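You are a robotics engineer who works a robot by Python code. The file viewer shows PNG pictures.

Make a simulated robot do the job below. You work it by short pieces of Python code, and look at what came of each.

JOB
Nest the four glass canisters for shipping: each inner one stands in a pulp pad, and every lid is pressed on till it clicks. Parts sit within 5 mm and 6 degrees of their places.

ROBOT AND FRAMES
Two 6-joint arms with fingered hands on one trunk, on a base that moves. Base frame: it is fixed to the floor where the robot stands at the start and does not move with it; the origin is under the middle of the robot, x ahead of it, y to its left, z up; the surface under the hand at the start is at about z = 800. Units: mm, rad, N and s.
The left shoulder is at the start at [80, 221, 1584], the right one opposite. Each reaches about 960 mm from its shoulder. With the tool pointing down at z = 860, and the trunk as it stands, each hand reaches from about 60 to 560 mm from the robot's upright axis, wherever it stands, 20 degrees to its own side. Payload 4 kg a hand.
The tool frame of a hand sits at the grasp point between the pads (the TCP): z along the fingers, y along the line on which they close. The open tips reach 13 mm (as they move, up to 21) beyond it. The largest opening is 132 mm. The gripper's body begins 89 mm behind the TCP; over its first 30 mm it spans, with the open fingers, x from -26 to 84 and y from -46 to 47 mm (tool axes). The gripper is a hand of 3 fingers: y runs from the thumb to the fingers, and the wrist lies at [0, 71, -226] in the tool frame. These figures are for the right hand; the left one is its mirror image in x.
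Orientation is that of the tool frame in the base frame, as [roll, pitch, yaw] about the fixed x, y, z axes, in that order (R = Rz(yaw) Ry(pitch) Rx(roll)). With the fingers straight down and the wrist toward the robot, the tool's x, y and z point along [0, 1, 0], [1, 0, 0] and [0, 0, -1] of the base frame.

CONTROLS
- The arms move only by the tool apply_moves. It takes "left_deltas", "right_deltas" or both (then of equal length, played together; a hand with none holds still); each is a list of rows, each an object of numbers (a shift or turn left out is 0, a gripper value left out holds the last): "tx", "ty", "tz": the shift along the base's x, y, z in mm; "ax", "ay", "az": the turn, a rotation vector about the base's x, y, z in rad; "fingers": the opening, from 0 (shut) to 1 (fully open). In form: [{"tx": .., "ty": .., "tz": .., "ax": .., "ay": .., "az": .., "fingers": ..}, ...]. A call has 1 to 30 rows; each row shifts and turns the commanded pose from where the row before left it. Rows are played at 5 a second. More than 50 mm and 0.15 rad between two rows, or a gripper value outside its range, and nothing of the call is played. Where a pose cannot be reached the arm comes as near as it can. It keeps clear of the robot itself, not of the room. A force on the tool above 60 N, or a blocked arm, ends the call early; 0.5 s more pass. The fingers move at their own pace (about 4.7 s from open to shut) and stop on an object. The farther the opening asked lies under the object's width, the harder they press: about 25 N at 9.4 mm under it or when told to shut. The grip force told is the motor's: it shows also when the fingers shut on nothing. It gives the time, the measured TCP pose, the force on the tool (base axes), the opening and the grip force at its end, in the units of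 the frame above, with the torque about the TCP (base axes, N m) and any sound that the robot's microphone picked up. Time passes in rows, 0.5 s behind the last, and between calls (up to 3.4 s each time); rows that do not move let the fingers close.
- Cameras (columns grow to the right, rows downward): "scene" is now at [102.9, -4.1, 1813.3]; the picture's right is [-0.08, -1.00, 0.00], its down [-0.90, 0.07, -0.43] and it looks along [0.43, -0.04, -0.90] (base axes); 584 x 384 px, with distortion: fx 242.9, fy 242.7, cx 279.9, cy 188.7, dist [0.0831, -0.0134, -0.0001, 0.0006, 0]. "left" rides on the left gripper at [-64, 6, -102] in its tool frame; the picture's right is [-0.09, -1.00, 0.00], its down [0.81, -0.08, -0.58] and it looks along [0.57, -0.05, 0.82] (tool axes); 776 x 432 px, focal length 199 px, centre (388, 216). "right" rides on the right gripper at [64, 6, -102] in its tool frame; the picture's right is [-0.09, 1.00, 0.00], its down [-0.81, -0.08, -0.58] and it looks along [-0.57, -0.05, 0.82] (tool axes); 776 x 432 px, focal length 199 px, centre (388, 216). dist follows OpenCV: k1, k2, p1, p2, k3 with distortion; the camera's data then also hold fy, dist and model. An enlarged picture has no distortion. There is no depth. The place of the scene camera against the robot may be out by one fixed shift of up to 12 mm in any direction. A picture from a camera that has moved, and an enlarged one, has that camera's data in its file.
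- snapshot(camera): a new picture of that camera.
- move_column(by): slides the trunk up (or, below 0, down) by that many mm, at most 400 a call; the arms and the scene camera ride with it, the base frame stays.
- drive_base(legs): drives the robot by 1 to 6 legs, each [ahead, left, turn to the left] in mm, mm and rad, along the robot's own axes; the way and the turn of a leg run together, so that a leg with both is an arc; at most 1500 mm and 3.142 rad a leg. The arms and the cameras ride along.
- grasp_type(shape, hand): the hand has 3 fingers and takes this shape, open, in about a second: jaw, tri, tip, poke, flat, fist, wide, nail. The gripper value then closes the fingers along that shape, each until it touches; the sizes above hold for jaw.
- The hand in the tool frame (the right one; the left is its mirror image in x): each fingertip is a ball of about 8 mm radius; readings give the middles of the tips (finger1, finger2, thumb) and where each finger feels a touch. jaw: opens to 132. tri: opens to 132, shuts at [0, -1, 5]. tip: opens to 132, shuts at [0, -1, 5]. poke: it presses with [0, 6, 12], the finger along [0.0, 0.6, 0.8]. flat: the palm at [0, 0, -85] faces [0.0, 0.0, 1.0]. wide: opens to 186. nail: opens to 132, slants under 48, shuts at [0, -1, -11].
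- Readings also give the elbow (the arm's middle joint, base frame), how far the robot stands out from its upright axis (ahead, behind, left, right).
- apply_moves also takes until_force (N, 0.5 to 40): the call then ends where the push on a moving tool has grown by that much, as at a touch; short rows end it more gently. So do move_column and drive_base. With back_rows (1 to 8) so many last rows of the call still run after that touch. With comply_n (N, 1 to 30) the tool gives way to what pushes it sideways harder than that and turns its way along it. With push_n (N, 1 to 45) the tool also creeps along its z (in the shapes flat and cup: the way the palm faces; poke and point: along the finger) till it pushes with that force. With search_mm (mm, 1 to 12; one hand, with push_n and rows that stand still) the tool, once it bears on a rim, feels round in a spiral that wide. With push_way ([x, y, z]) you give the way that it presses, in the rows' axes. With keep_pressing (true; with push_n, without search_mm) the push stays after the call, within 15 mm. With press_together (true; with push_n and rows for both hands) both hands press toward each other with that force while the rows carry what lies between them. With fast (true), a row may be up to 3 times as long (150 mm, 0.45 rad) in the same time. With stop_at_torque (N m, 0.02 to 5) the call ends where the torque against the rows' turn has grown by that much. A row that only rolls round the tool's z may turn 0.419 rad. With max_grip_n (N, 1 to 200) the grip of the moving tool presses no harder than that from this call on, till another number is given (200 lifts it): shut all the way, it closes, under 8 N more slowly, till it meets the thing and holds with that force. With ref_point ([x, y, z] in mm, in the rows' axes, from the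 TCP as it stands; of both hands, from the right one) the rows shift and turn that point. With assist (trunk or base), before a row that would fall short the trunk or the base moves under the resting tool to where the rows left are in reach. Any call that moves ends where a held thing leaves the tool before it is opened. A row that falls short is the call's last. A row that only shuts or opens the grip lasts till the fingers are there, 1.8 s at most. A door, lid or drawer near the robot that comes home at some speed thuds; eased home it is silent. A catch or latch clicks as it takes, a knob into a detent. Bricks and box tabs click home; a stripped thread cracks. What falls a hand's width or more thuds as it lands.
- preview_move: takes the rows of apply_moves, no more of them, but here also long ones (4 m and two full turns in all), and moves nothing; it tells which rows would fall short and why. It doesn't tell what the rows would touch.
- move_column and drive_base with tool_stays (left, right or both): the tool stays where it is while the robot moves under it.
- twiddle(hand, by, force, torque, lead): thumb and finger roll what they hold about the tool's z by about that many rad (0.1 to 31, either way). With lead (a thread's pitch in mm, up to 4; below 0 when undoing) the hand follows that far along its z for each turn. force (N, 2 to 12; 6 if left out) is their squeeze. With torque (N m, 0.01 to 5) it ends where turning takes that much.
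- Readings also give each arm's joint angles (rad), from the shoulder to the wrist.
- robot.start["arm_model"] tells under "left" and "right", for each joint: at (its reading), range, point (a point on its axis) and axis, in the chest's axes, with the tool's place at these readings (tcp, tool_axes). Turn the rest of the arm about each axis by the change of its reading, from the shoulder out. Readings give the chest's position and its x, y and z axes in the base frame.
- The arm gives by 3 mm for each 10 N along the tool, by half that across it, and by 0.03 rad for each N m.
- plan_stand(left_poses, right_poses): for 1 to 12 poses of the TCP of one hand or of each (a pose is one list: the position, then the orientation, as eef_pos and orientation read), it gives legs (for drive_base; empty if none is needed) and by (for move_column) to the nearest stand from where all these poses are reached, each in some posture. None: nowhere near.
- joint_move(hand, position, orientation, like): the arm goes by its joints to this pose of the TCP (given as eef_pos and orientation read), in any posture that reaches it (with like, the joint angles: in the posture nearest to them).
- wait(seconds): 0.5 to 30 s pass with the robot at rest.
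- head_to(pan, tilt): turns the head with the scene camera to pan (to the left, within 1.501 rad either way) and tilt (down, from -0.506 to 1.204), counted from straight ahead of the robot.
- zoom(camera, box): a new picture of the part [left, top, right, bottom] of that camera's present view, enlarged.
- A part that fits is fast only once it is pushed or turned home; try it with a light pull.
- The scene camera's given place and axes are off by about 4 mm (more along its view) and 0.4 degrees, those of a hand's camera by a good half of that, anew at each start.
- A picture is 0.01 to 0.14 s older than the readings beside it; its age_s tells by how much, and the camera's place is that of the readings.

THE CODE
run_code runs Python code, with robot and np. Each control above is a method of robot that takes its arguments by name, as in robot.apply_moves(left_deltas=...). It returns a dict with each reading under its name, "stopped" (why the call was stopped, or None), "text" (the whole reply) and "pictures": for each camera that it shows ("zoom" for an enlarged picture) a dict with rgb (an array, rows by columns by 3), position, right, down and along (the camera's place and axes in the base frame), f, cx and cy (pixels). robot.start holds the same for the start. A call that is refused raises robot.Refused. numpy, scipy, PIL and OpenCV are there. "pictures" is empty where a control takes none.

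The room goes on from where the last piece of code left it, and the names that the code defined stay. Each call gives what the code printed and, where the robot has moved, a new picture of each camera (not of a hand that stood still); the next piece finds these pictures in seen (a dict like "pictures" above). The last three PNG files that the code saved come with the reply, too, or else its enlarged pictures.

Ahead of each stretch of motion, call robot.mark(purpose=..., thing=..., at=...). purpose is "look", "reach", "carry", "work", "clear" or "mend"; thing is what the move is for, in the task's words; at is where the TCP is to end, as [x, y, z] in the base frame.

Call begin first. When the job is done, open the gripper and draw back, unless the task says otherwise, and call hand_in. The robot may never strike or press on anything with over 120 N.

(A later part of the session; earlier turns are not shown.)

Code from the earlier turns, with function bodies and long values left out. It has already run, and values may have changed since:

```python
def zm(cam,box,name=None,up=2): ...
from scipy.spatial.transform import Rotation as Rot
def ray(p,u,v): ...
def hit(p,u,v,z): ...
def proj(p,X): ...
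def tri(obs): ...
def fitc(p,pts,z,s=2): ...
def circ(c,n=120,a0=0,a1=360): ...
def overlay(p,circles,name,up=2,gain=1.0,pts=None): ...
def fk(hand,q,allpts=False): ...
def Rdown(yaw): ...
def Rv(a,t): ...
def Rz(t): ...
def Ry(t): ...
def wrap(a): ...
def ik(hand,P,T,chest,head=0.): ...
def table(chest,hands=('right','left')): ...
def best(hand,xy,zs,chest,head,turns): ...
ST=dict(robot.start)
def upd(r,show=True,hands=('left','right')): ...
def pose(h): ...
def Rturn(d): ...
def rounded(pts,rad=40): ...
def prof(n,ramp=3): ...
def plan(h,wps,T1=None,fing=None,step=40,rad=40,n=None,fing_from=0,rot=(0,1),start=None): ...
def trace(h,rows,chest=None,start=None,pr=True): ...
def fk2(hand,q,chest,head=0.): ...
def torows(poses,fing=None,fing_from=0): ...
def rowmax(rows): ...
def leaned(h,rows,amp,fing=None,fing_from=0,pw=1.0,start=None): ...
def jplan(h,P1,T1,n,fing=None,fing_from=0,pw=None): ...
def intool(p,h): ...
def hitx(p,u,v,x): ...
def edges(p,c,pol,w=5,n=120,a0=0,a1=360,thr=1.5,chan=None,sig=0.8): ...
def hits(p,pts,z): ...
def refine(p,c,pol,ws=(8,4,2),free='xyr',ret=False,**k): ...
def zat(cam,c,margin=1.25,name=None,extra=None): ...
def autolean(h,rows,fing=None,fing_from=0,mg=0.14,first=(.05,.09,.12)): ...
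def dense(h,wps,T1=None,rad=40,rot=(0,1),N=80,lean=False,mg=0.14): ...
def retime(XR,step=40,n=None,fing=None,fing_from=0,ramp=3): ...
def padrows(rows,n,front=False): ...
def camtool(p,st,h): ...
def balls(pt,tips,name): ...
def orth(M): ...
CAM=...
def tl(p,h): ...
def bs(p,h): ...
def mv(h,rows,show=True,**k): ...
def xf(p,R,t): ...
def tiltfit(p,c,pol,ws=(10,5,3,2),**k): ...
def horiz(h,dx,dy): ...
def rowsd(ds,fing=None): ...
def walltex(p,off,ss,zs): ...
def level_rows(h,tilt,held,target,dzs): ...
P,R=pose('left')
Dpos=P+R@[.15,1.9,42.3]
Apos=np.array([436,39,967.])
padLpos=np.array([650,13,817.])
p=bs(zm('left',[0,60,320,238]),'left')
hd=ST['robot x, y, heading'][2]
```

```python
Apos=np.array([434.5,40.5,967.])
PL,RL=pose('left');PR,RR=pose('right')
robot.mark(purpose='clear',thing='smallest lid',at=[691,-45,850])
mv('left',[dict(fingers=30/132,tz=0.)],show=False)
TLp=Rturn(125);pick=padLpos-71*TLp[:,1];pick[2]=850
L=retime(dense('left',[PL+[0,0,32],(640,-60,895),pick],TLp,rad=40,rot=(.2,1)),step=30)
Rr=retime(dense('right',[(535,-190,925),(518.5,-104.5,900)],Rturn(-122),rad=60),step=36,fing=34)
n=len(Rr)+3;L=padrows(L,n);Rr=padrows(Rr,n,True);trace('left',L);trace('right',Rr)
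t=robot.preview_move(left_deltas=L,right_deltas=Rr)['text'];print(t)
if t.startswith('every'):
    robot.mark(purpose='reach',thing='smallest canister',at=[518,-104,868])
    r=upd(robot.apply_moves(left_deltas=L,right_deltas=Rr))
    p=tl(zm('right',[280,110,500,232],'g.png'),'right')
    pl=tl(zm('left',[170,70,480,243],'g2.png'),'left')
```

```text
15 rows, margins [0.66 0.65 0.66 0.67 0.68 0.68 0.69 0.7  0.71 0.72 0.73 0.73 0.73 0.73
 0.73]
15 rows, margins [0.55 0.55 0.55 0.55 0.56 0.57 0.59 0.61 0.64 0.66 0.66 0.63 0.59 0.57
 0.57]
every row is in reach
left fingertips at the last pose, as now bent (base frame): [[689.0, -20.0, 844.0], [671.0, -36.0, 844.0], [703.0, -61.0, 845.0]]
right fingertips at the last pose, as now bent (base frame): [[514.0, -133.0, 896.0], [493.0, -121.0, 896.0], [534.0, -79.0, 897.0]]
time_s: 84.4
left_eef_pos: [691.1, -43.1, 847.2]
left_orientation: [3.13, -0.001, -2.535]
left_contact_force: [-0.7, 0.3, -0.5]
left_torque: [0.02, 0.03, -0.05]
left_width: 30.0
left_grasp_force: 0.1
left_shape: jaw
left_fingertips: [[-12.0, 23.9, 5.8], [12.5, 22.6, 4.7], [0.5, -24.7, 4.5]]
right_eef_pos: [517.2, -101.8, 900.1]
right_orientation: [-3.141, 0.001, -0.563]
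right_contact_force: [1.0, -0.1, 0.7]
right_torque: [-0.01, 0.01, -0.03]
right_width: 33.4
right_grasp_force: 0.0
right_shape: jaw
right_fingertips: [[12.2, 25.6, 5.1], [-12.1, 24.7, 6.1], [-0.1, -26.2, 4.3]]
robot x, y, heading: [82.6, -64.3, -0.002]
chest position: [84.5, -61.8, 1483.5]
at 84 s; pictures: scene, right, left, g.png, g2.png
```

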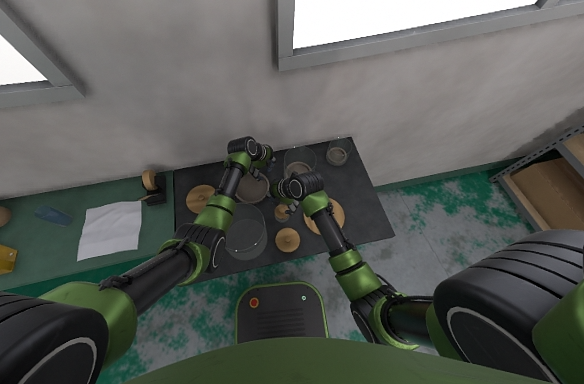

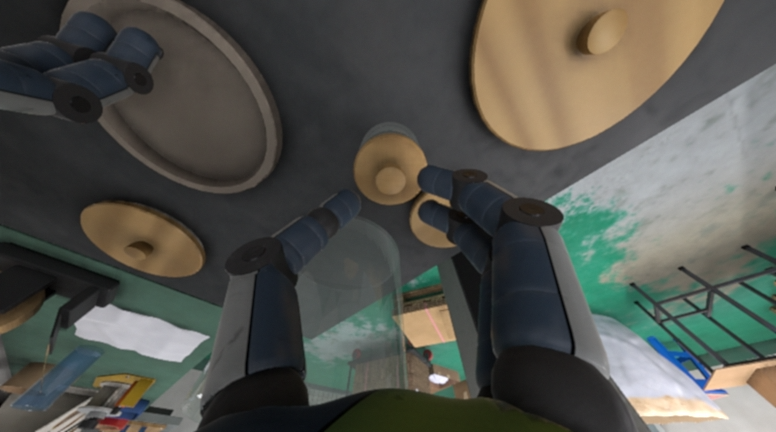

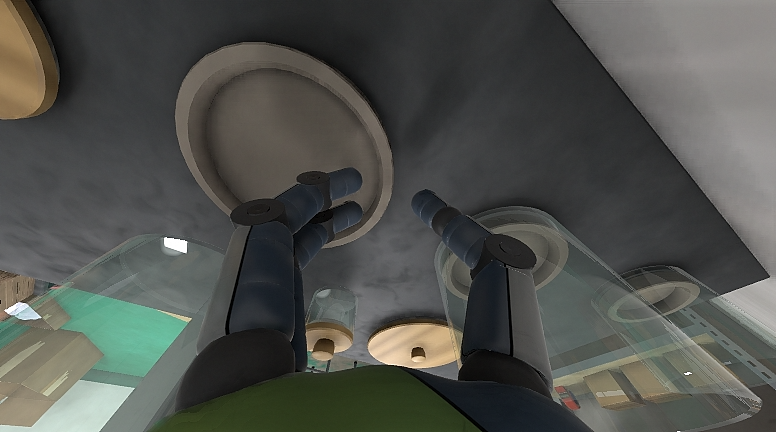

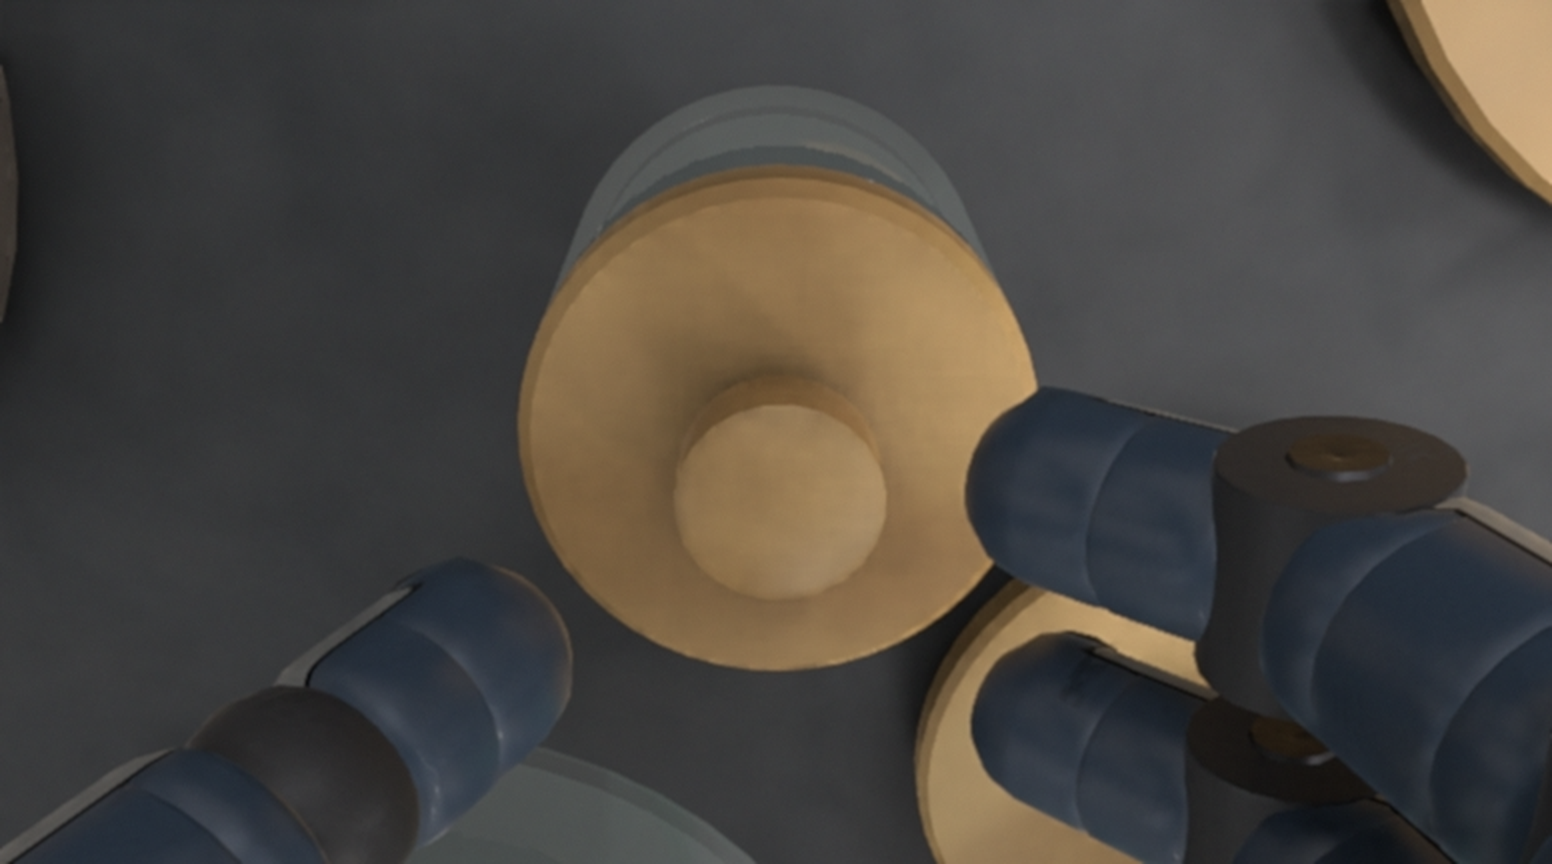

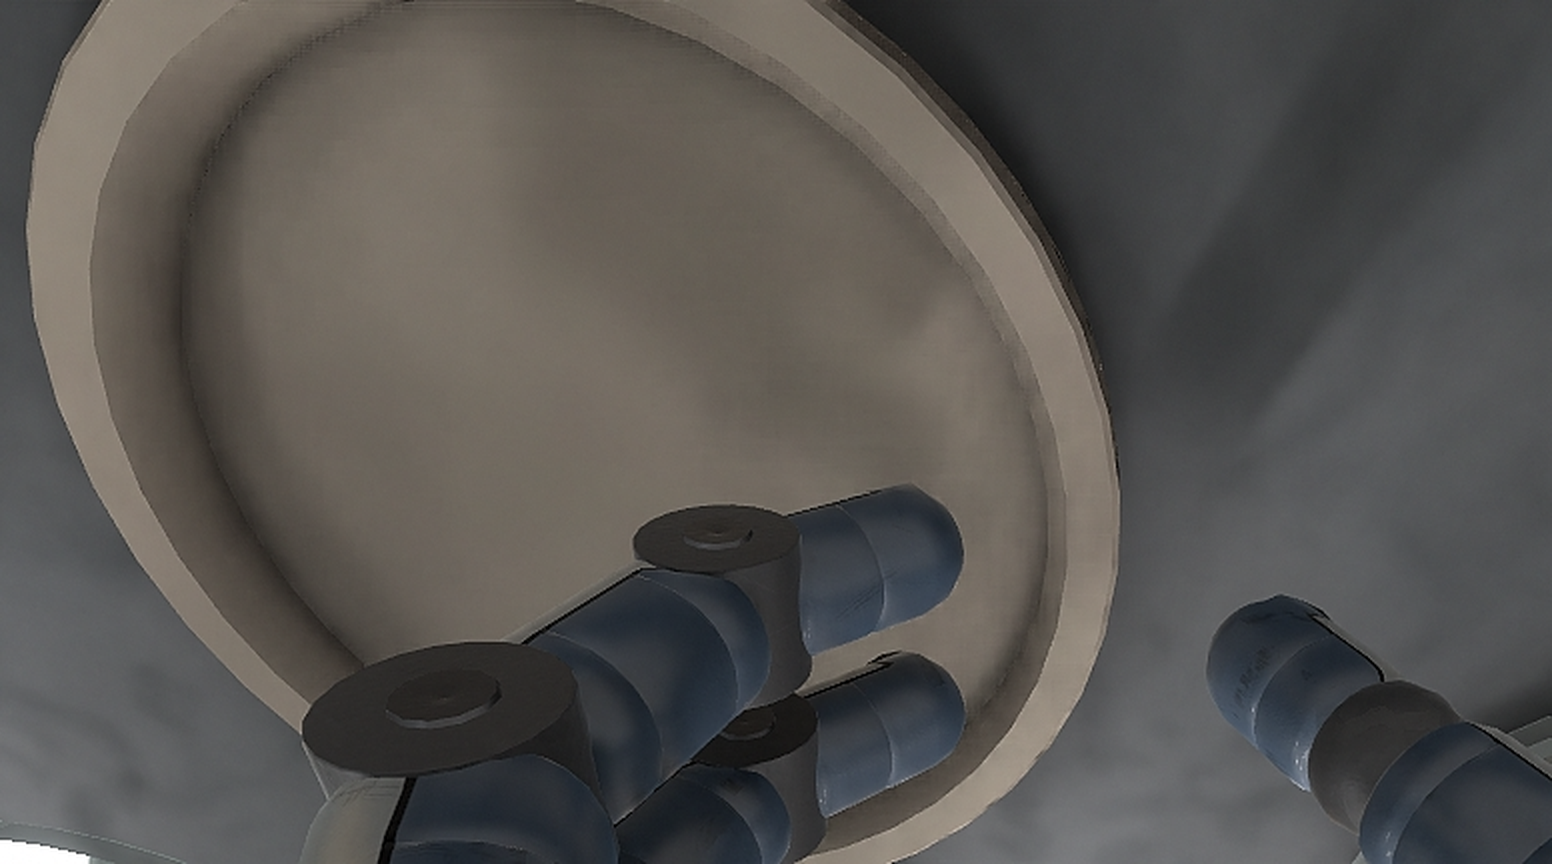

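```python
def lidfit(p,c,R,h,ws=(14,8,4,2)):
    a0,a1=(70,290) if h=='right' else (-110,110)
    o=refine(p,[c[0],c[1],c[2]+1.4,R-.2],-1,ws=ws,a0=a0,a1=a1,free='xyz',thr=3)
    k=refine(p,[o[0][0],o[0][1],o[0][2]-14.6,10.9],0,ws=(5,3,2),free='xy',thr=.6)
    print('lid edge',o,'knob',k); return o[0][:3]-[0,0,1.4]
c=lidfit(p,[2,1.5,45],29,'right')
assert abs(c[2]-45)<5 and np.hypot(*c[:2])<8
d=horiz('right',c[0],c[1]-1.7);dz=c[2]-14.8
w=np.diff(np.r_[0,prof(6,2)])
r=mv('right',rowsd([d*(1/3 if i<3 else 0)+[0,0,-dz*w[i]] for i in range(6)]),until_force=3)
p=tl(zm('right',[280,120,500,242],'g.png'),'right');c=lidfit(p,[0,1.7,14.8],29,'right')
```

```text
lid edge (array([ 0.9,  1.1, 44.3, 28.8]), (98, 0.0)) knob (array([ 1. ,  1.1, 29.7, 10.9]), (119, 0.06))
time_s: 86.2
right_eef_pos: [520.6, -102.7, 874.0]
right_orientation: [-3.141, 0.003, -0.563]
right_contact_force: [-0.1, 0.5, -0.5]
right_torque: [-0.02, 0.0, 0.0]
right_width: 33.4
right_grasp_force: 0.1
right_shape: jaw
right_fingertips: [[12.2, 25.6, 5.1], [-12.1, 24.7, 6.1], [-0.1, -26.2, 4.3]]
robot x, y, heading: [82.6, -64.3, -0.002]
chest position: [84.5, -61.9, 1483.5]
lid edge (array([-2.1,  2.5, 17. , 28.8]), (70, 0.05)) knob (array([-1.9,  2.4,  2.4, 10.9]), (115, 0.13))
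at 86 s; pictures: scene, right, g.png
```

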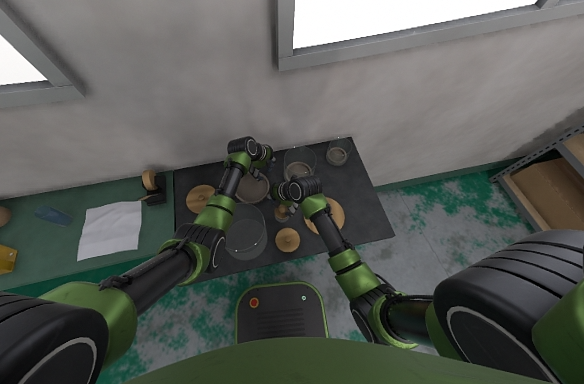

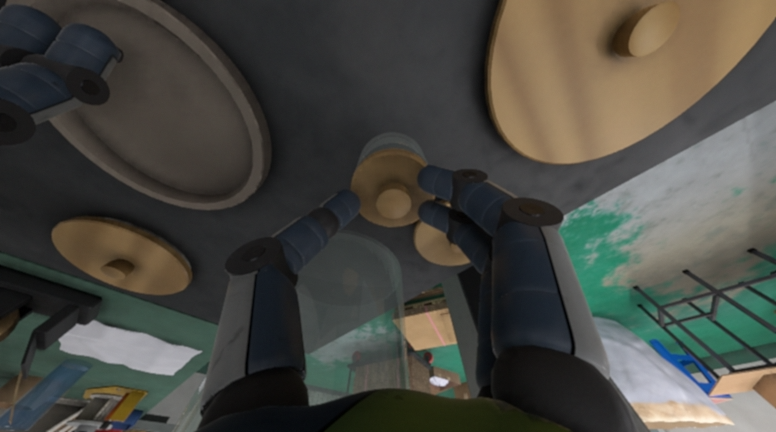

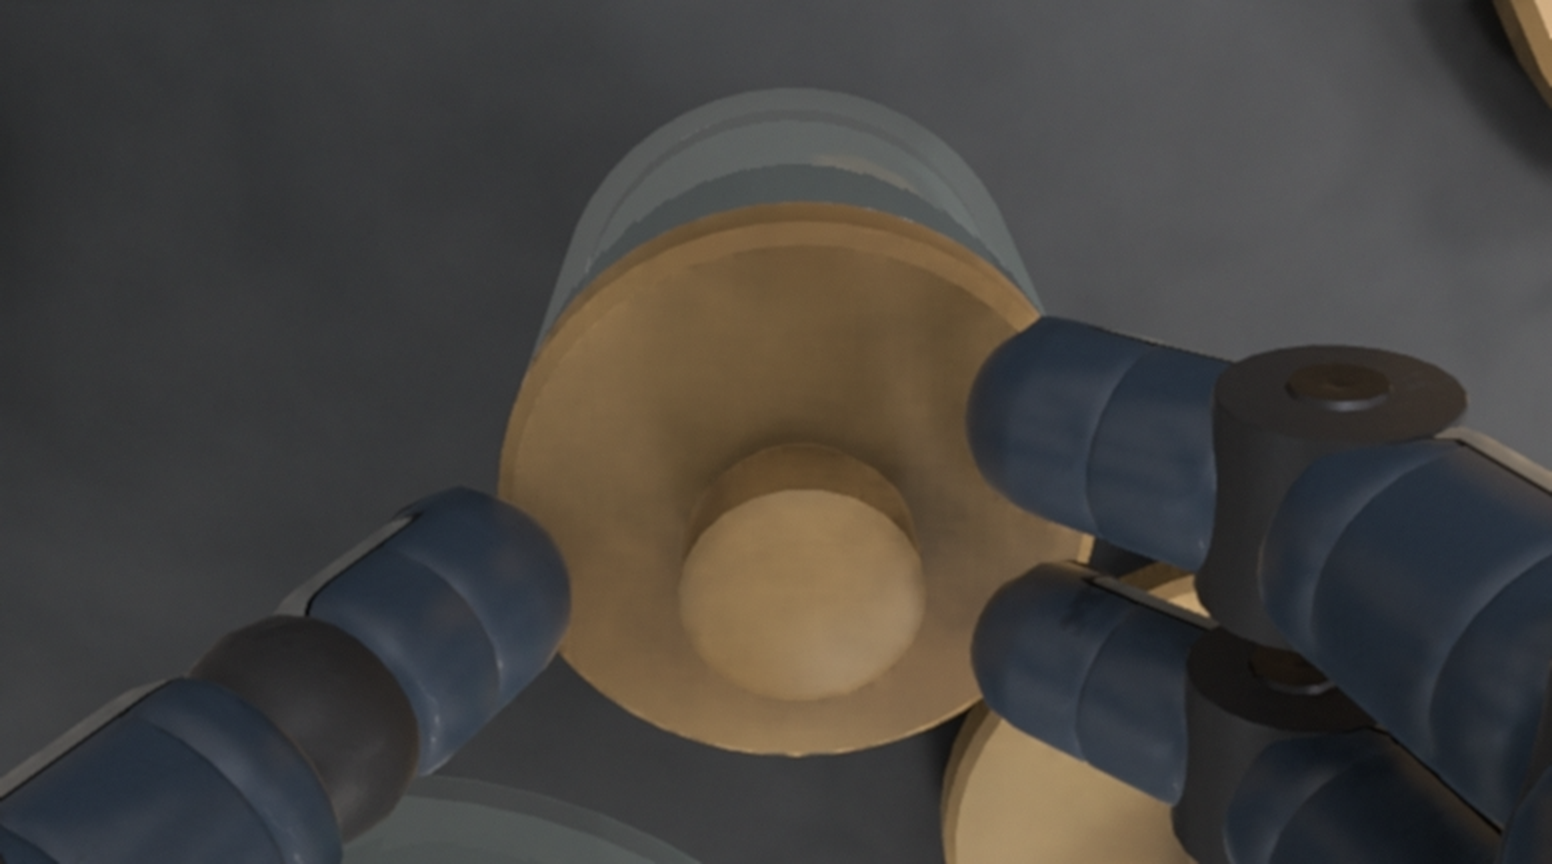

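```python
d=horiz('right',c[0],c[1]-1.7);dz=c[2]-14.0
r=mv('right',rowsd([d+[0,0,-dz]],fing=0)+[dict(fingers=0.)]*3,max_grip_n=16)
robot.mark(purpose='carry',thing='smallest canister',at=[771,-369,879])
r=mv('right',[dict(tz=3),dict(tz=7),dict(tz=8)])
p=tl(zm('right',[280,120,500,242],'g.png'),'right');c=lidfit(p,[0,1.7,13.5],29,'right')
ft=refine(p,[c[0],c[1],c[2]+51,29],-1,ws=(10,6,4,2),a0=-50,a1=50,thr=.6,free='xyz');print('foot',ft)
q=bs(zm('left',[265,280,395,372],'side.png'),'left')
```

```text
time_s: 87.6
right_eef_pos: [519.6, -102.6, 871.9]
right_orientation: [-3.141, 0.003, -0.563]
right_contact_force: [-0.3, -0.2, -0.1]
right_mean force: [0.07, -0.33, -0.14]
right_torque: [-0.01, -0.01, 0.01]
right_width: 13.3
right_grasp_force: 0.1
right_shape: jaw
right_fingertips: [[11.9, 10.1, 6.2], [-12.1, 17.0, 6.7], [-0.2, -17.7, 4.5]]
right_touch: [[4.5, 5.9, 5.9], [-7.4, 10.4, 5.5], [-1.3, -10.1, 5.2]]
robot x, y, heading: [82.6, -64.3, -0.002]
chest position: [84.5, -62.0, 1483.5]
time_s: 88.8
right_eef_pos: [518.9, -103.7, 890.2]
right_orientation: [-3.141, 0.003, -0.563]
right_contact_force: [-0.5, -0.3, -0.8]
right_torque: [-0.04, 0.03, -0.02]
right_width: 9.4
right_grasp_force: 13.2
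right_shape: jaw
right_fingertips: [[11.8, 2.3, 2.0], [-12.4, 12.1, 3.9], [-0.1, -10.9, 2.6]]
right_touch: [-, [-6.8, 11.3, 13.2], [-3.5, -10.2, 11.9]]
robot x, y, heading: [82.6, -64.3, -0.002]
chest position: [84.5, -61.9, 1483.5]
lid edge (array([-2.1, -0.1, 20.7, 28.8]), (49, 0.01)) knob (array([-1.5, -0.9,  6.1, 10.9]), (42, 0.11))
foot (array([-3.7, -0.3, 71.9, 29. ]), (120, 0.0))
at 89 s; pictures: scene, right, g.png, side.png
```

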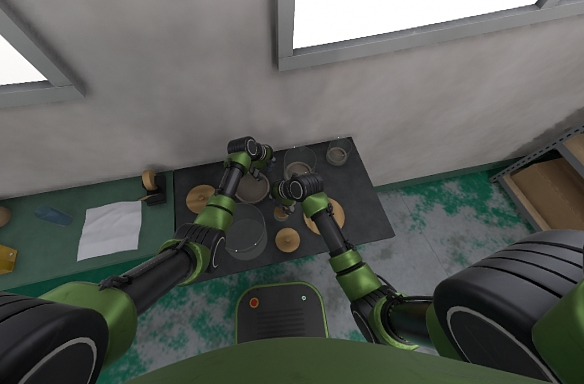

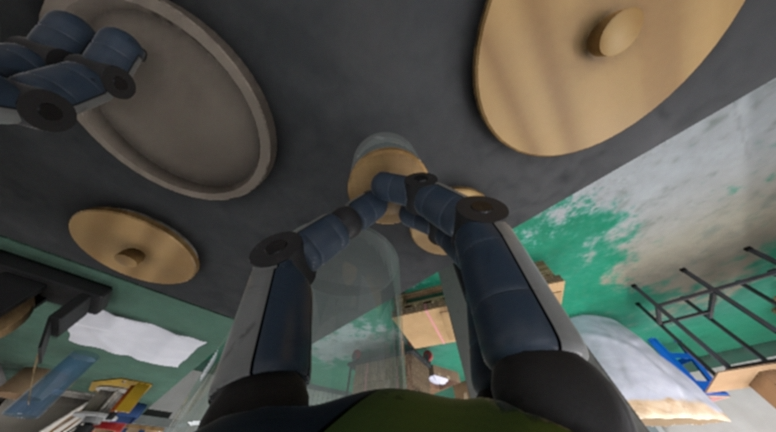

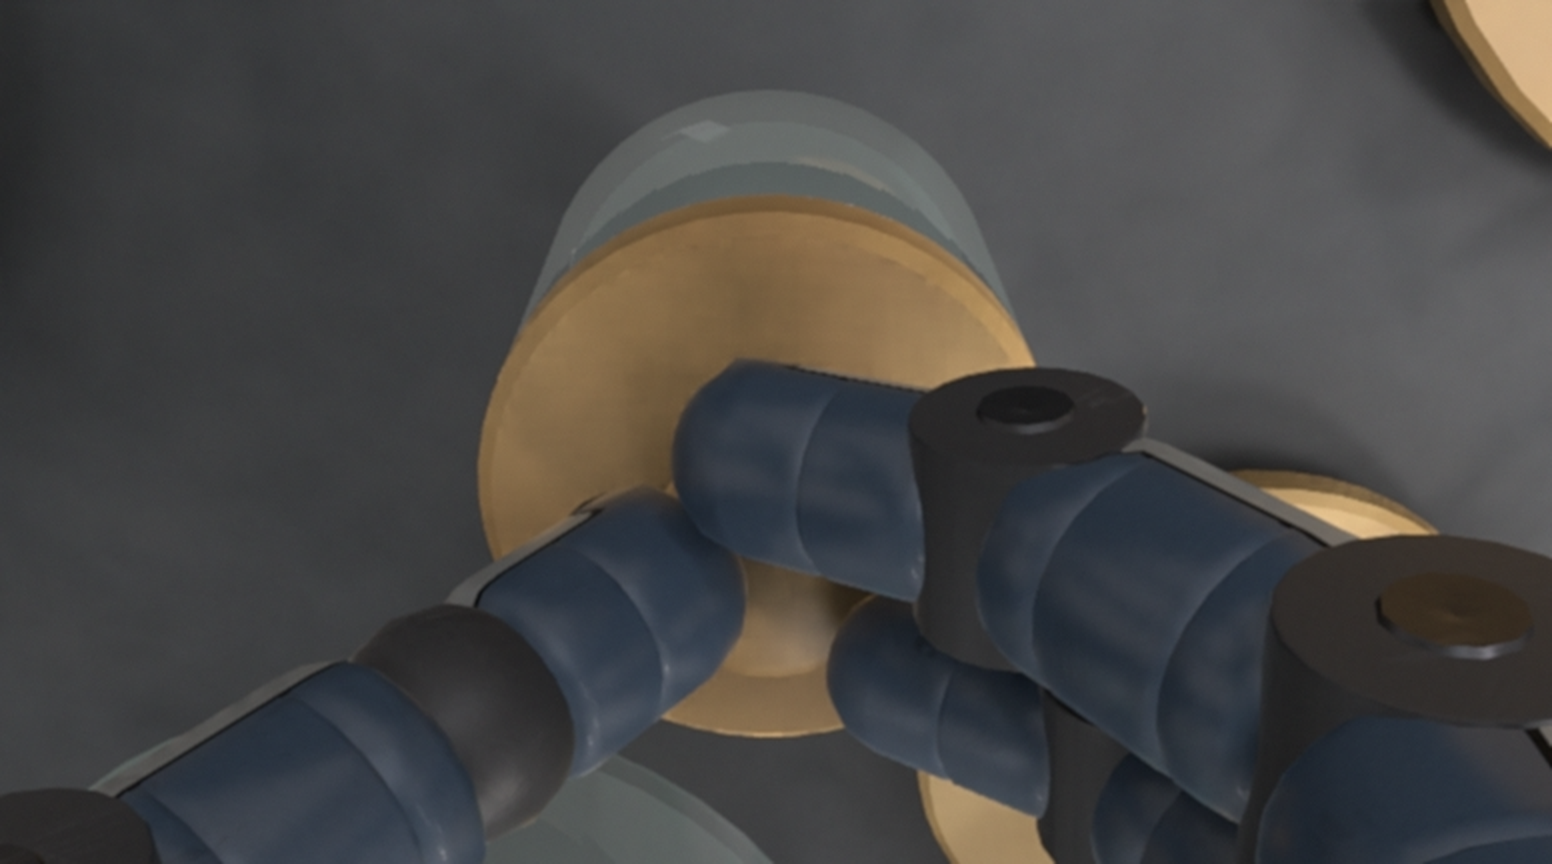

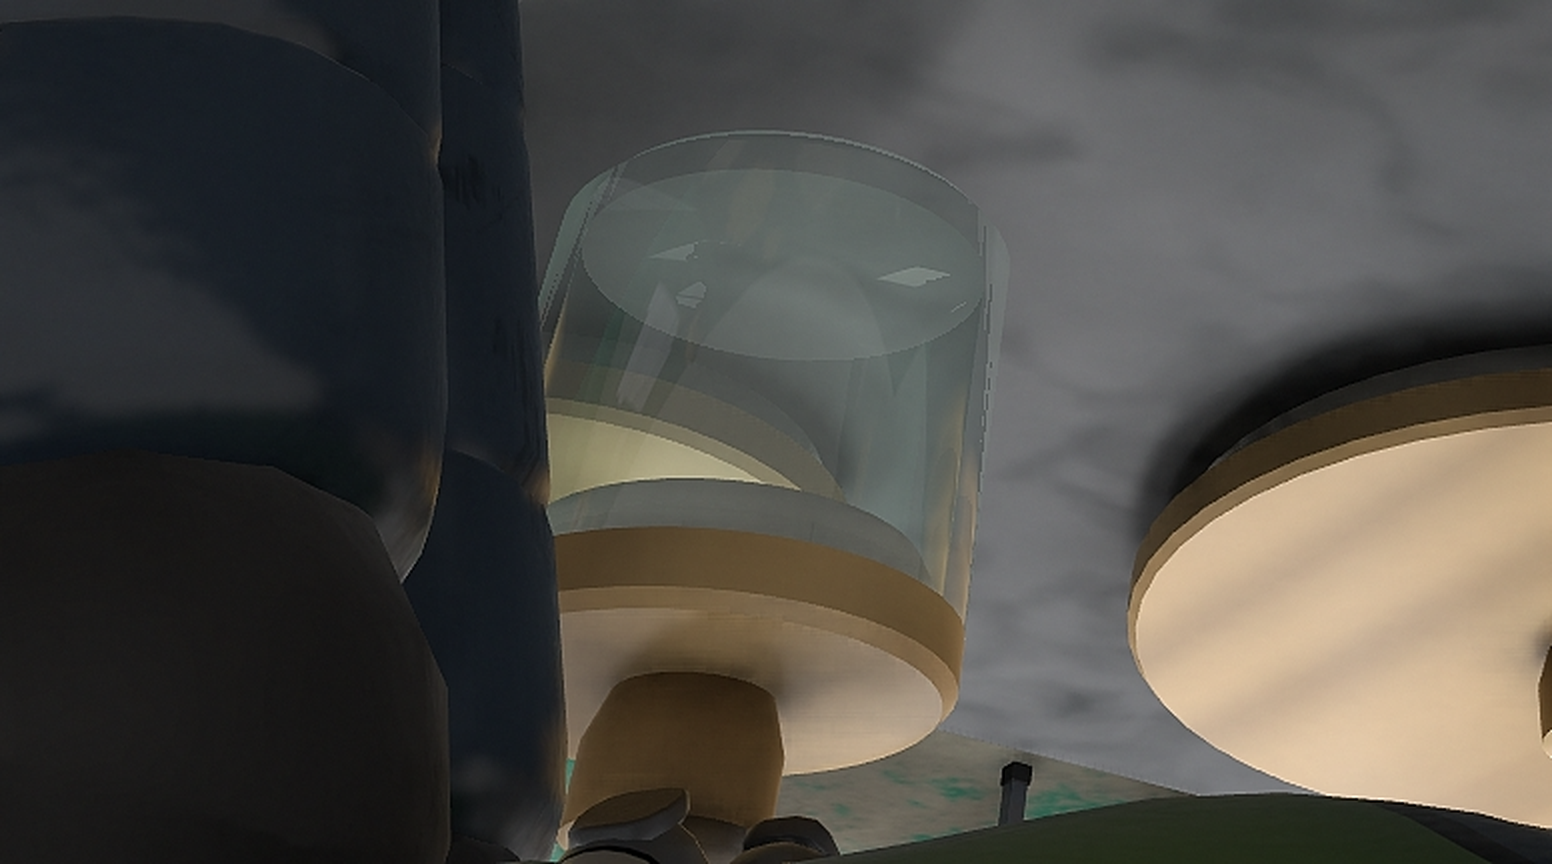

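```python
CAM['right']=(np.array([61.7,4.8,-102.0]),CAM['right'][1])
robot.mark(purpose='mend',thing='smallest canister',at=[516,-101,871])
r=mv('right',[dict(tz=-4),dict(tz=-4),dict(tz=-3),dict(tz=-2),dict(tz=-1.5),dict(tz=-1),dict(tz=-1)],until_force=2.5)
r=mv('right',[dict(fingers=30/132)],show=False)
p=tl(zm('right',[280,120,500,242],'g.png'),'right');c=lidfit(p,[-4,0,19.5],29,'right')
```

```text
time_s: 90.8
right_eef_pos: [516.9, -102.1, 878.1]
right_orientation: [-3.141, 0.003, -0.563]
right_contact_force: [0.7, 0.1, -1.1]
right_torque: [-0.01, 0.03, 0.01]
right_width: 8.3
right_grasp_force: 16.3
right_shape: jaw
right_fingertips: [[12.2, -1.1, 3.1], [-11.5, 13.7, 6.6], [-0.3, -9.8, 0.8]]
right_touch: [-, [-8.5, 10.6, 14.2], [-1.0, -7.6, 9.4]]
robot x, y, heading: [82.6, -64.3, -0.002]
chest position: [84.7, -62.0, 1483.4]
stopped in row 5 (right hand): the force on the tool changed by as much as was asked; the commanded pose now lies on the row's line, as far along as the tool got
lid edge (array([-4.2, -0. , 23.9, 28.8]), (65, 0.04)) knob (array([-4. , -0.1,  9.3, 10.9]), (113, 0.09))
at 92 s; pictures: scene, right, g.png
```

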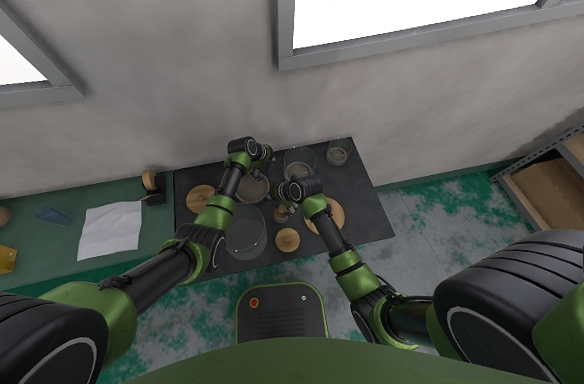

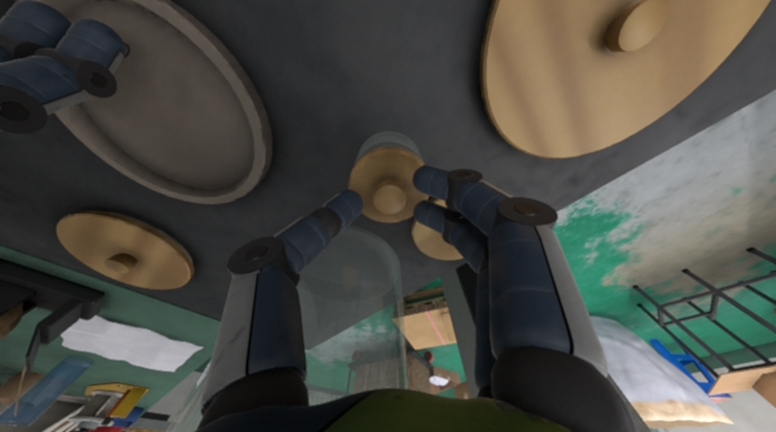

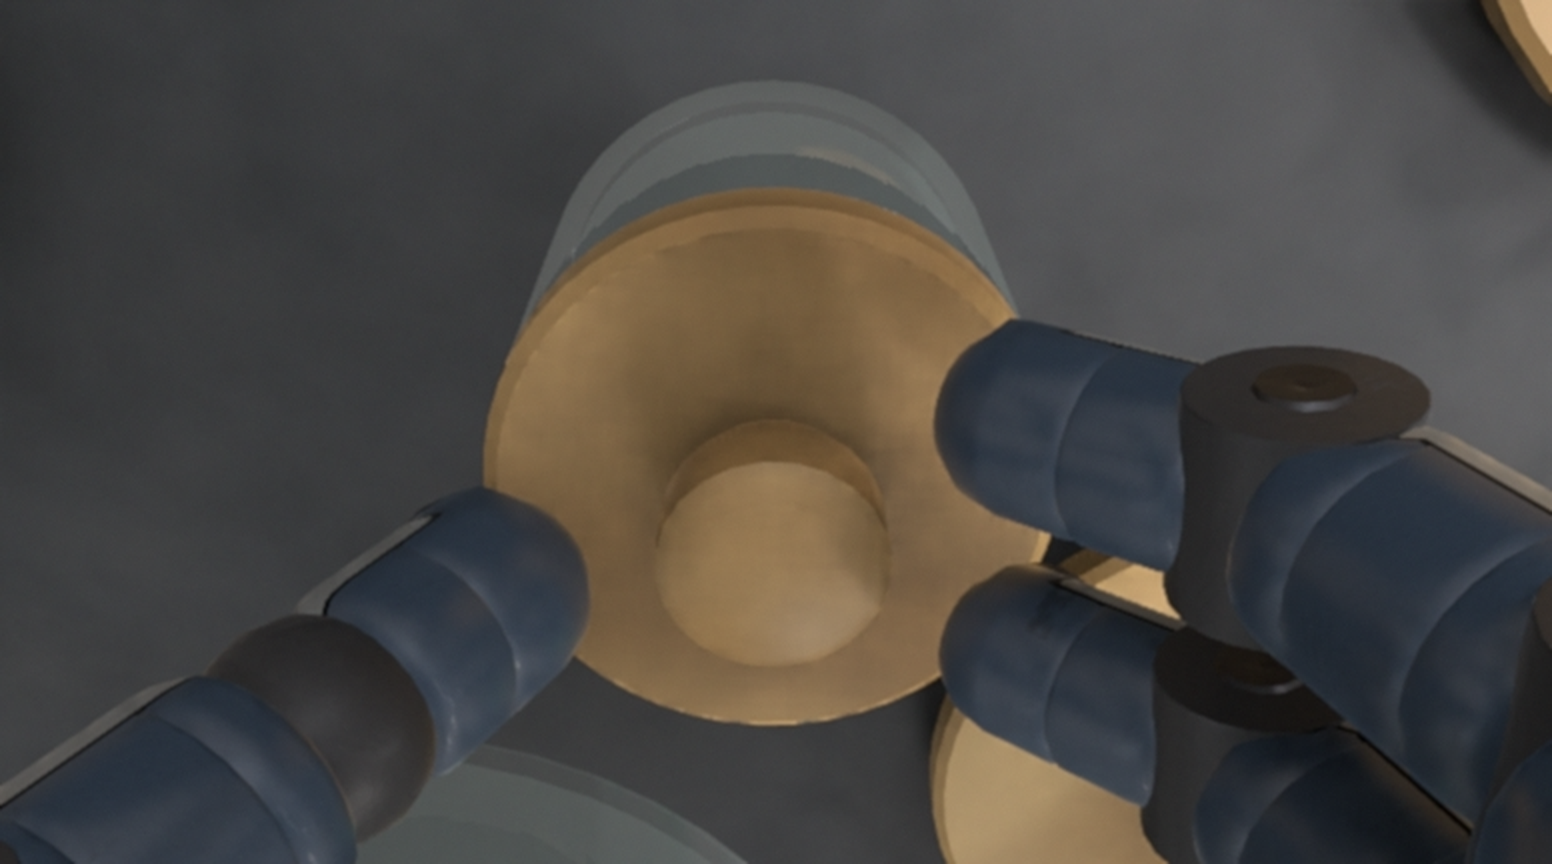

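```python
def grip(h,N,pre=None):
    rows=(pre or [])+[dict(fingers=0.)]*7
    r=mv(h,rows,max_grip_n=N,show=False)
    for i in range(3):
        if ST[h+'_grasp_force']>0.8*min(N,22): break
        r=mv(h,[dict(fingers=0.)]*2,show=False)
    upd(r,hands=[h])
d=horiz('right',c[0],c[1]-1.5);dz=c[2]-14.3
r=mv('right',rowsd([d*.6+[0,0,-dz*.3],d*.4+[0,0,-dz*.45],[0,0,-dz*.25]]),until_force=3,show=False)
p=tl(zm('right',[280,120,500,242],'g.png'),'right');c=lidfit(p,[0,1.5,14.3],29,'right')
if abs(c[0])<1.3 and c[2]<15.6:
    grip('right',16)
    p=tl(zm('right',[280,120,500,242],'g.png'),'right');c=lidfit(p,[0,1.5,14],29,'right')
```

```text
lid edge (array([ 0.2,  1.3, 14.8, 28.8]), (60, 0.0)) knob (array([ 0.3,  1.2,  0.2, 10.9]), (118, 0.08))
time_s: 97.0
right_eef_pos: [514.0, -98.9, 870.4]
right_orientation: [-3.141, 0.003, -0.563]
right_contact_force: [0.0, -0.8, -0.5]
right_mean force: [-0.04, -0.2, 0.14]
right_torque: [-0.03, 0.0, 0.01]
right_width: 14.9
right_grasp_force: 10.7
right_shape: jaw
right_fingertips: [[11.4, 12.1, 5.2], [-12.1, 14.0, 4.9], [-0.2, -15.2, 3.1]]
right_touch: [[6.9, 9.0, 4.5], [-8.9, 9.2, 5.1], [0.0, -9.5, 2.6]]
robot x, y, heading: [82.6, -64.3, -0.002]
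chest position: [84.5, -61.9, 1483.5]
lid edge (array([-3. , -0.5, 18.2, 28.8]), (49, 0.1)) knob (array([-2.7, -0.1,  3.6, 10.9]), (42, 0.12))
at 97 s; pictures: scene, right, g.png
```

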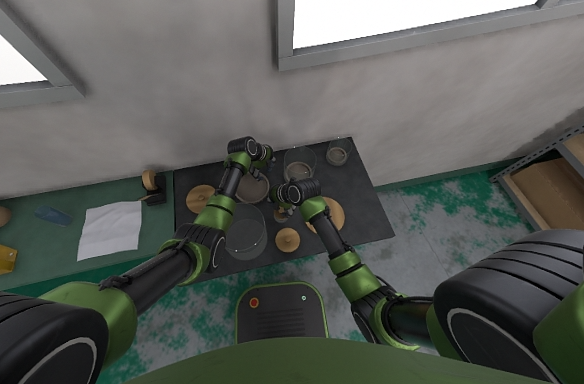

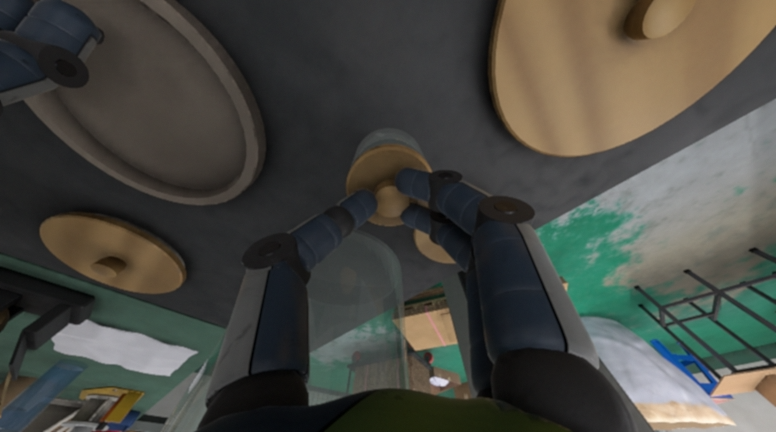

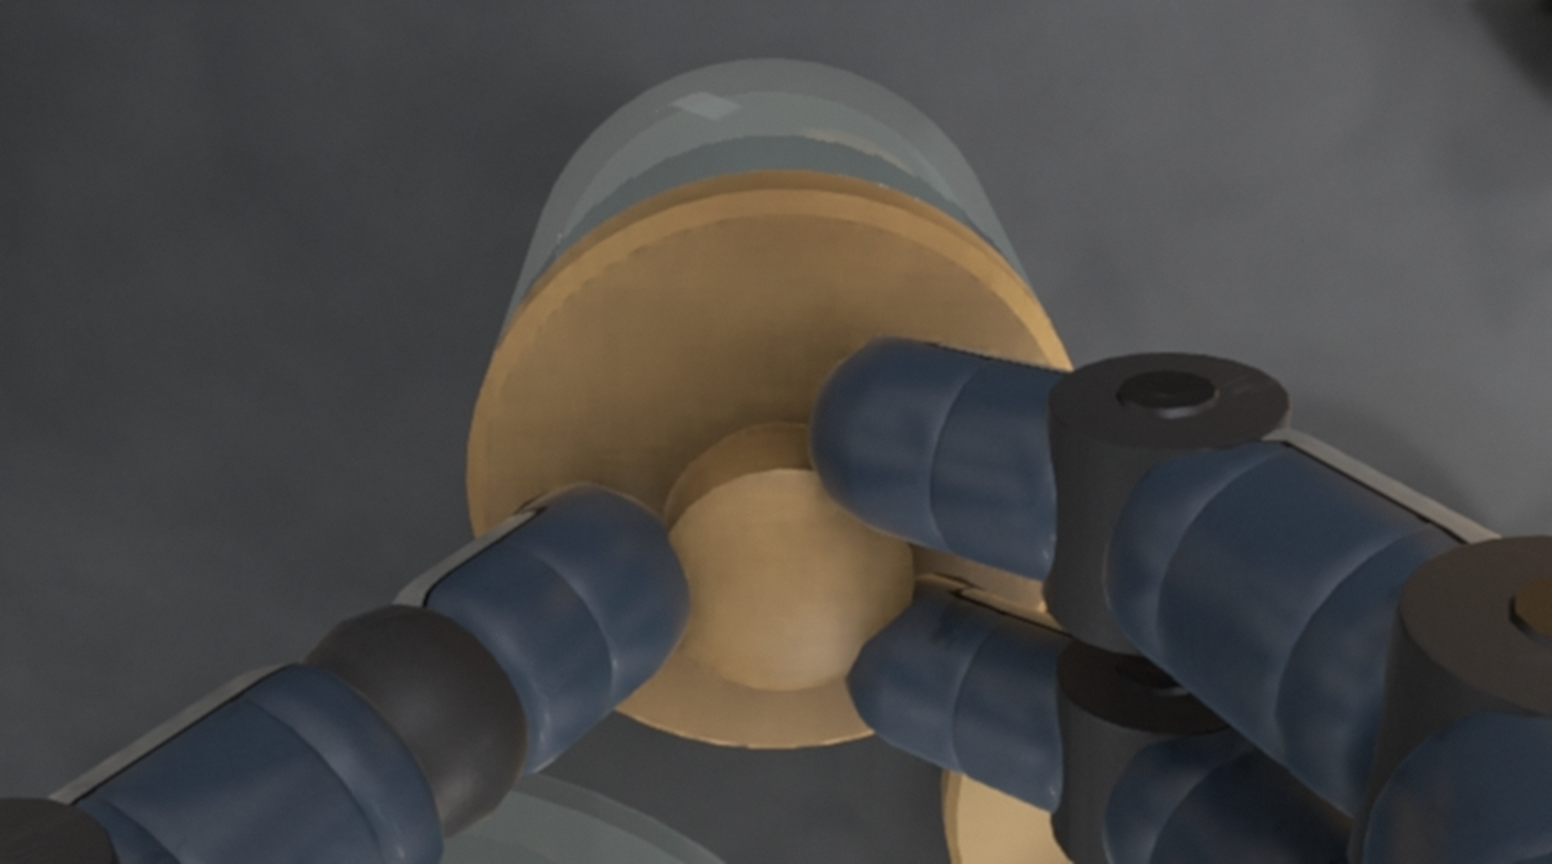

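```python
robot.mark(purpose='carry',thing='smallest canister',at=[771,-368,880])
P,R=pose('right')
rows=retime(dense('right',[P+[0,0,45],(590,-330,972),(771,-367.5,972)],Rturn(-145),rad=70,rot=(.1,.9)),step=38)
trace('right',rows);t=robot.preview_move(right_deltas=rows)['text'];print(t)
def heldfit(p,c,R,h,H=None,ws=(6,4,2)):
    m=0 if h=='right' else 180
    o=refine(p,[c[0],c[1],c[2]+1.4,R-.2],-1,ws=ws,a0=m+70,a1=m+290,free='xyz',thr=3,n=200,chan=[1,0,-1])
    print('lid edge',o)
    ft=None
    if H:
        ft=refine(p,[o[0][0],o[0][1],o[0][2]+H,R],-1,ws=(14,8,4,2),a0=m-50,a1=m+50,thr=.6,free='xy');print('foot',ft);ft=ft[0][:3]
    return o[0][:3],ft
if t.startswith('every'):
    r=mv('right',rows)
    p=tl(zm('right',[265,95,515,234],'g.png'),'right');le,ft=heldfit(p,[0,1,13],29,'right',50.7)
```

```text
15 rows, margins [0.58 0.56 0.57 0.61 0.63 0.61 0.56 0.53 0.52 0.54 0.59 0.65 0.7  0.73
 0.73]
every row is in reach
right fingertips at the last pose, as now bent (base frame): [[769.0, -384.0, 968.0], [753.0, -366.0, 967.0], [784.0, -359.0, 969.0]]
time_s: 100.6
right_eef_pos: [771.6, -366.4, 972.5]
right_orientation: [3.141, -0.004, -0.955]
right_contact_force: [-0.2, -0.2, -1.0]
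right_torque: [0.02, 0.01, -0.03]
right_width: 14.5
right_grasp_force: 15.9
right_shape: jaw
right_fingertips: [[11.4, 12.1, 5.2], [-12.1, 14.0, 4.9], [-0.2, -15.2, 3.1]]
right_touch: [[6.8, 8.6, 4.1], [-8.7, 8.9, 5.5], [-0.7, -9.3, 2.7]]
robot x, y, heading: [82.6, -64.3, -0.002]
chest position: [85.7, -63.5, 1483.1]
lid edge (array([-1.3,  0.2, 15.3, 28.8]), (75, 0.05))
foot (array([-1.4, -0.6, 66. , 29. ]), (42, 0.03))
at 101 s; pictures: scene, right, g.png
```

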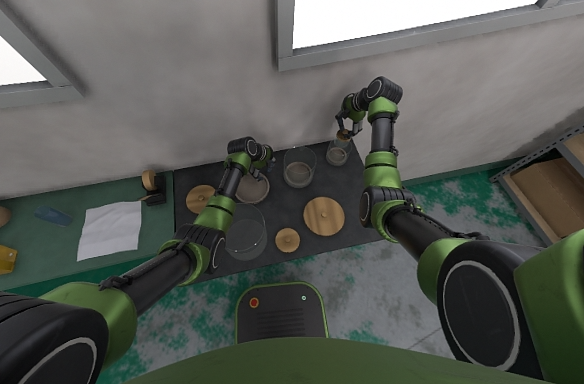

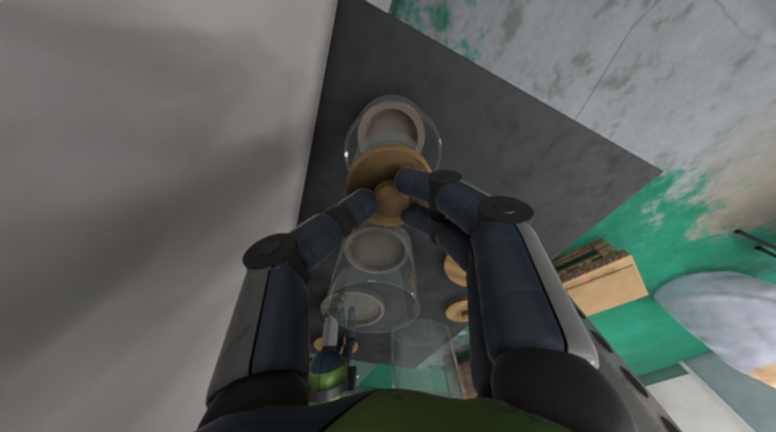

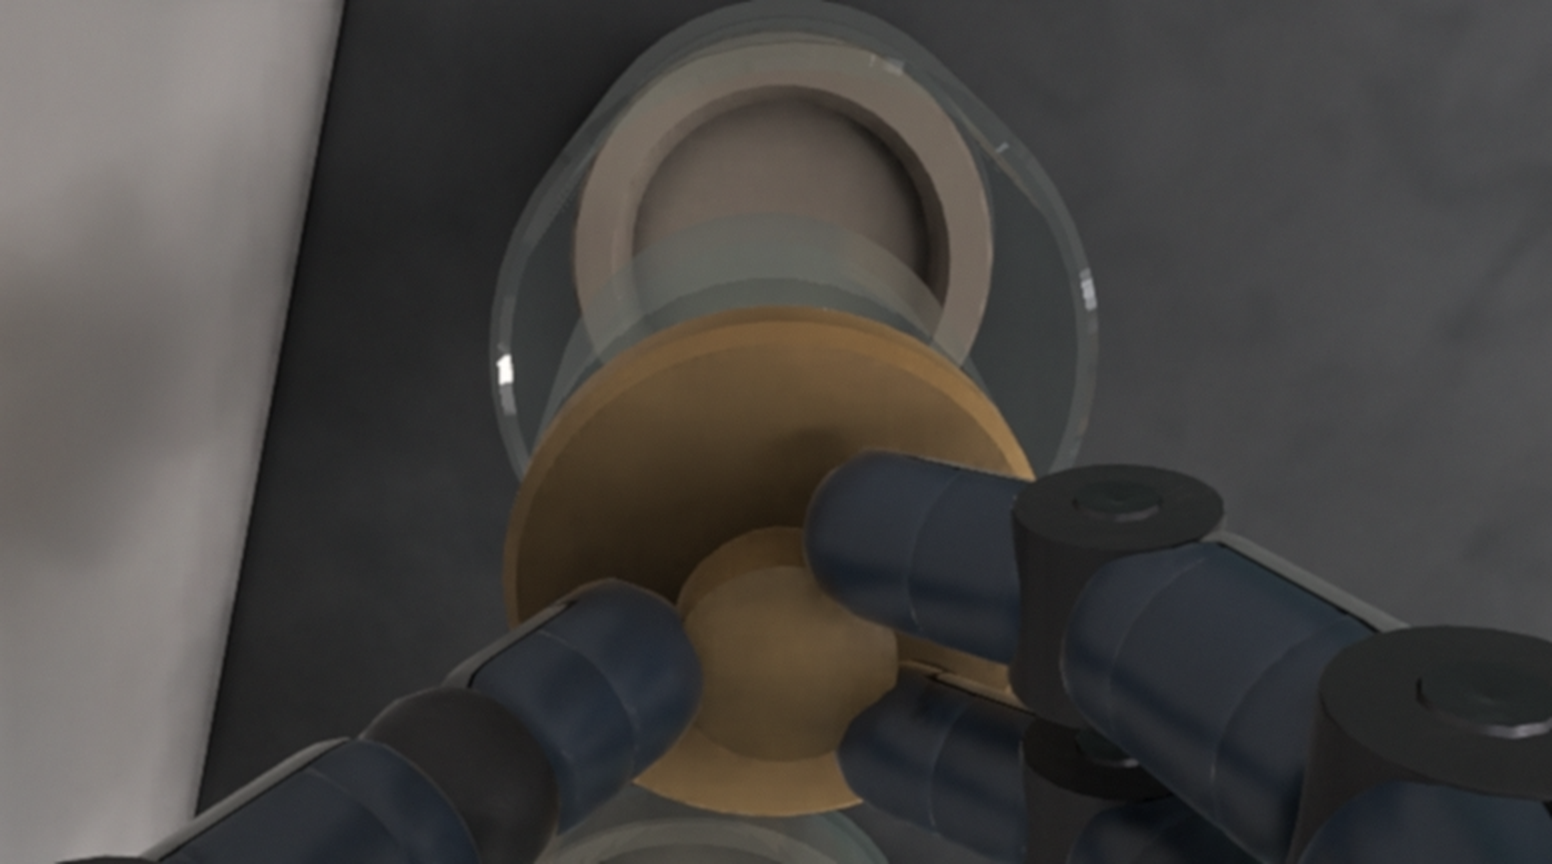

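```python
pd_=refine(p,[0,2,150,41.4],-1,ws=(12,6,3,2),a0=-110,a1=110,free='xyz');pi2=refine(p,[*pd_[0][:2],pd_[0][2]-.7,33],+1,ws=(4,2),a0=-40,a1=100,free='xy');rm=refine(p,[0,2,83,46],-1,ws=(12,6,3,2),a0=-110,a1=110,free='xyz',thr=.6)
print(pd_,pi2,rm)
assert abs(pd_[0][2]-150)<5
tilt=np.degrees([-(ft[1]-le[1])/50.7,(ft[0]-le[0])/50.7])
rows=level_rows('right',tilt,ft,pi2[0][:3],[8,16,18,18,12,5])
r=mv('right',rows)
p=tl(zm('right',[265,95,515,234],'g.png'),'right');le,ft=heldfit(p,[-1.3,.2,13.9],29,'right',50.7)
pd_=refine(p,[-1.4,-.6,73,41.4],-1,ws=(12,6,3,2),a0=-110,a1=110,free='xyz');print(pd_)
```

```text
(array([ -2.3,   3.2, 154.3,  41.4]), (108, 0.1)) (array([ -1.8,   3. , 153.6,  33. ]), (120, 0.08)) (array([-1.8,  3.7, 84.2, 46. ]), (97, 0.05))
gap 87.6 shift [-2.1 -1.6] turn deg [-0.4  0.8  0. ]
time_s: 102.7
right_eef_pos: [770.5, -369.4, 894.5]
right_orientation: [3.125, 0.0, -0.958]
right_contact_force: [-1.0, -0.2, -0.8]
right_torque: [-0.03, 0.0, 0.02]
right_width: 14.5
right_grasp_force: 15.2
right_shape: jaw
right_fingertips: [[11.4, 12.1, 5.2], [-12.1, 14.0, 4.9], [-0.2, -15.2, 3.1]]
right_touch: [[6.9, 8.7, 5.2], [-9.4, 9.0, 4.4], [-0.5, -9.1, 1.8]]
robot x, y, heading: [82.6, -64.3, -0.002]
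chest position: [85.8, -63.5, 1483.1]
lid edge (array([-1.4,  0.2, 15.3, 28.8]), (76, 0.03))
foot (array([-1.4, -0.7, 66. , 29. ]), (120, 0.06))
(array([-2.1, -0.5, 75. , 41.4]), (104, 0.06))
at 103 s; pictures: scene, right, g.png
```

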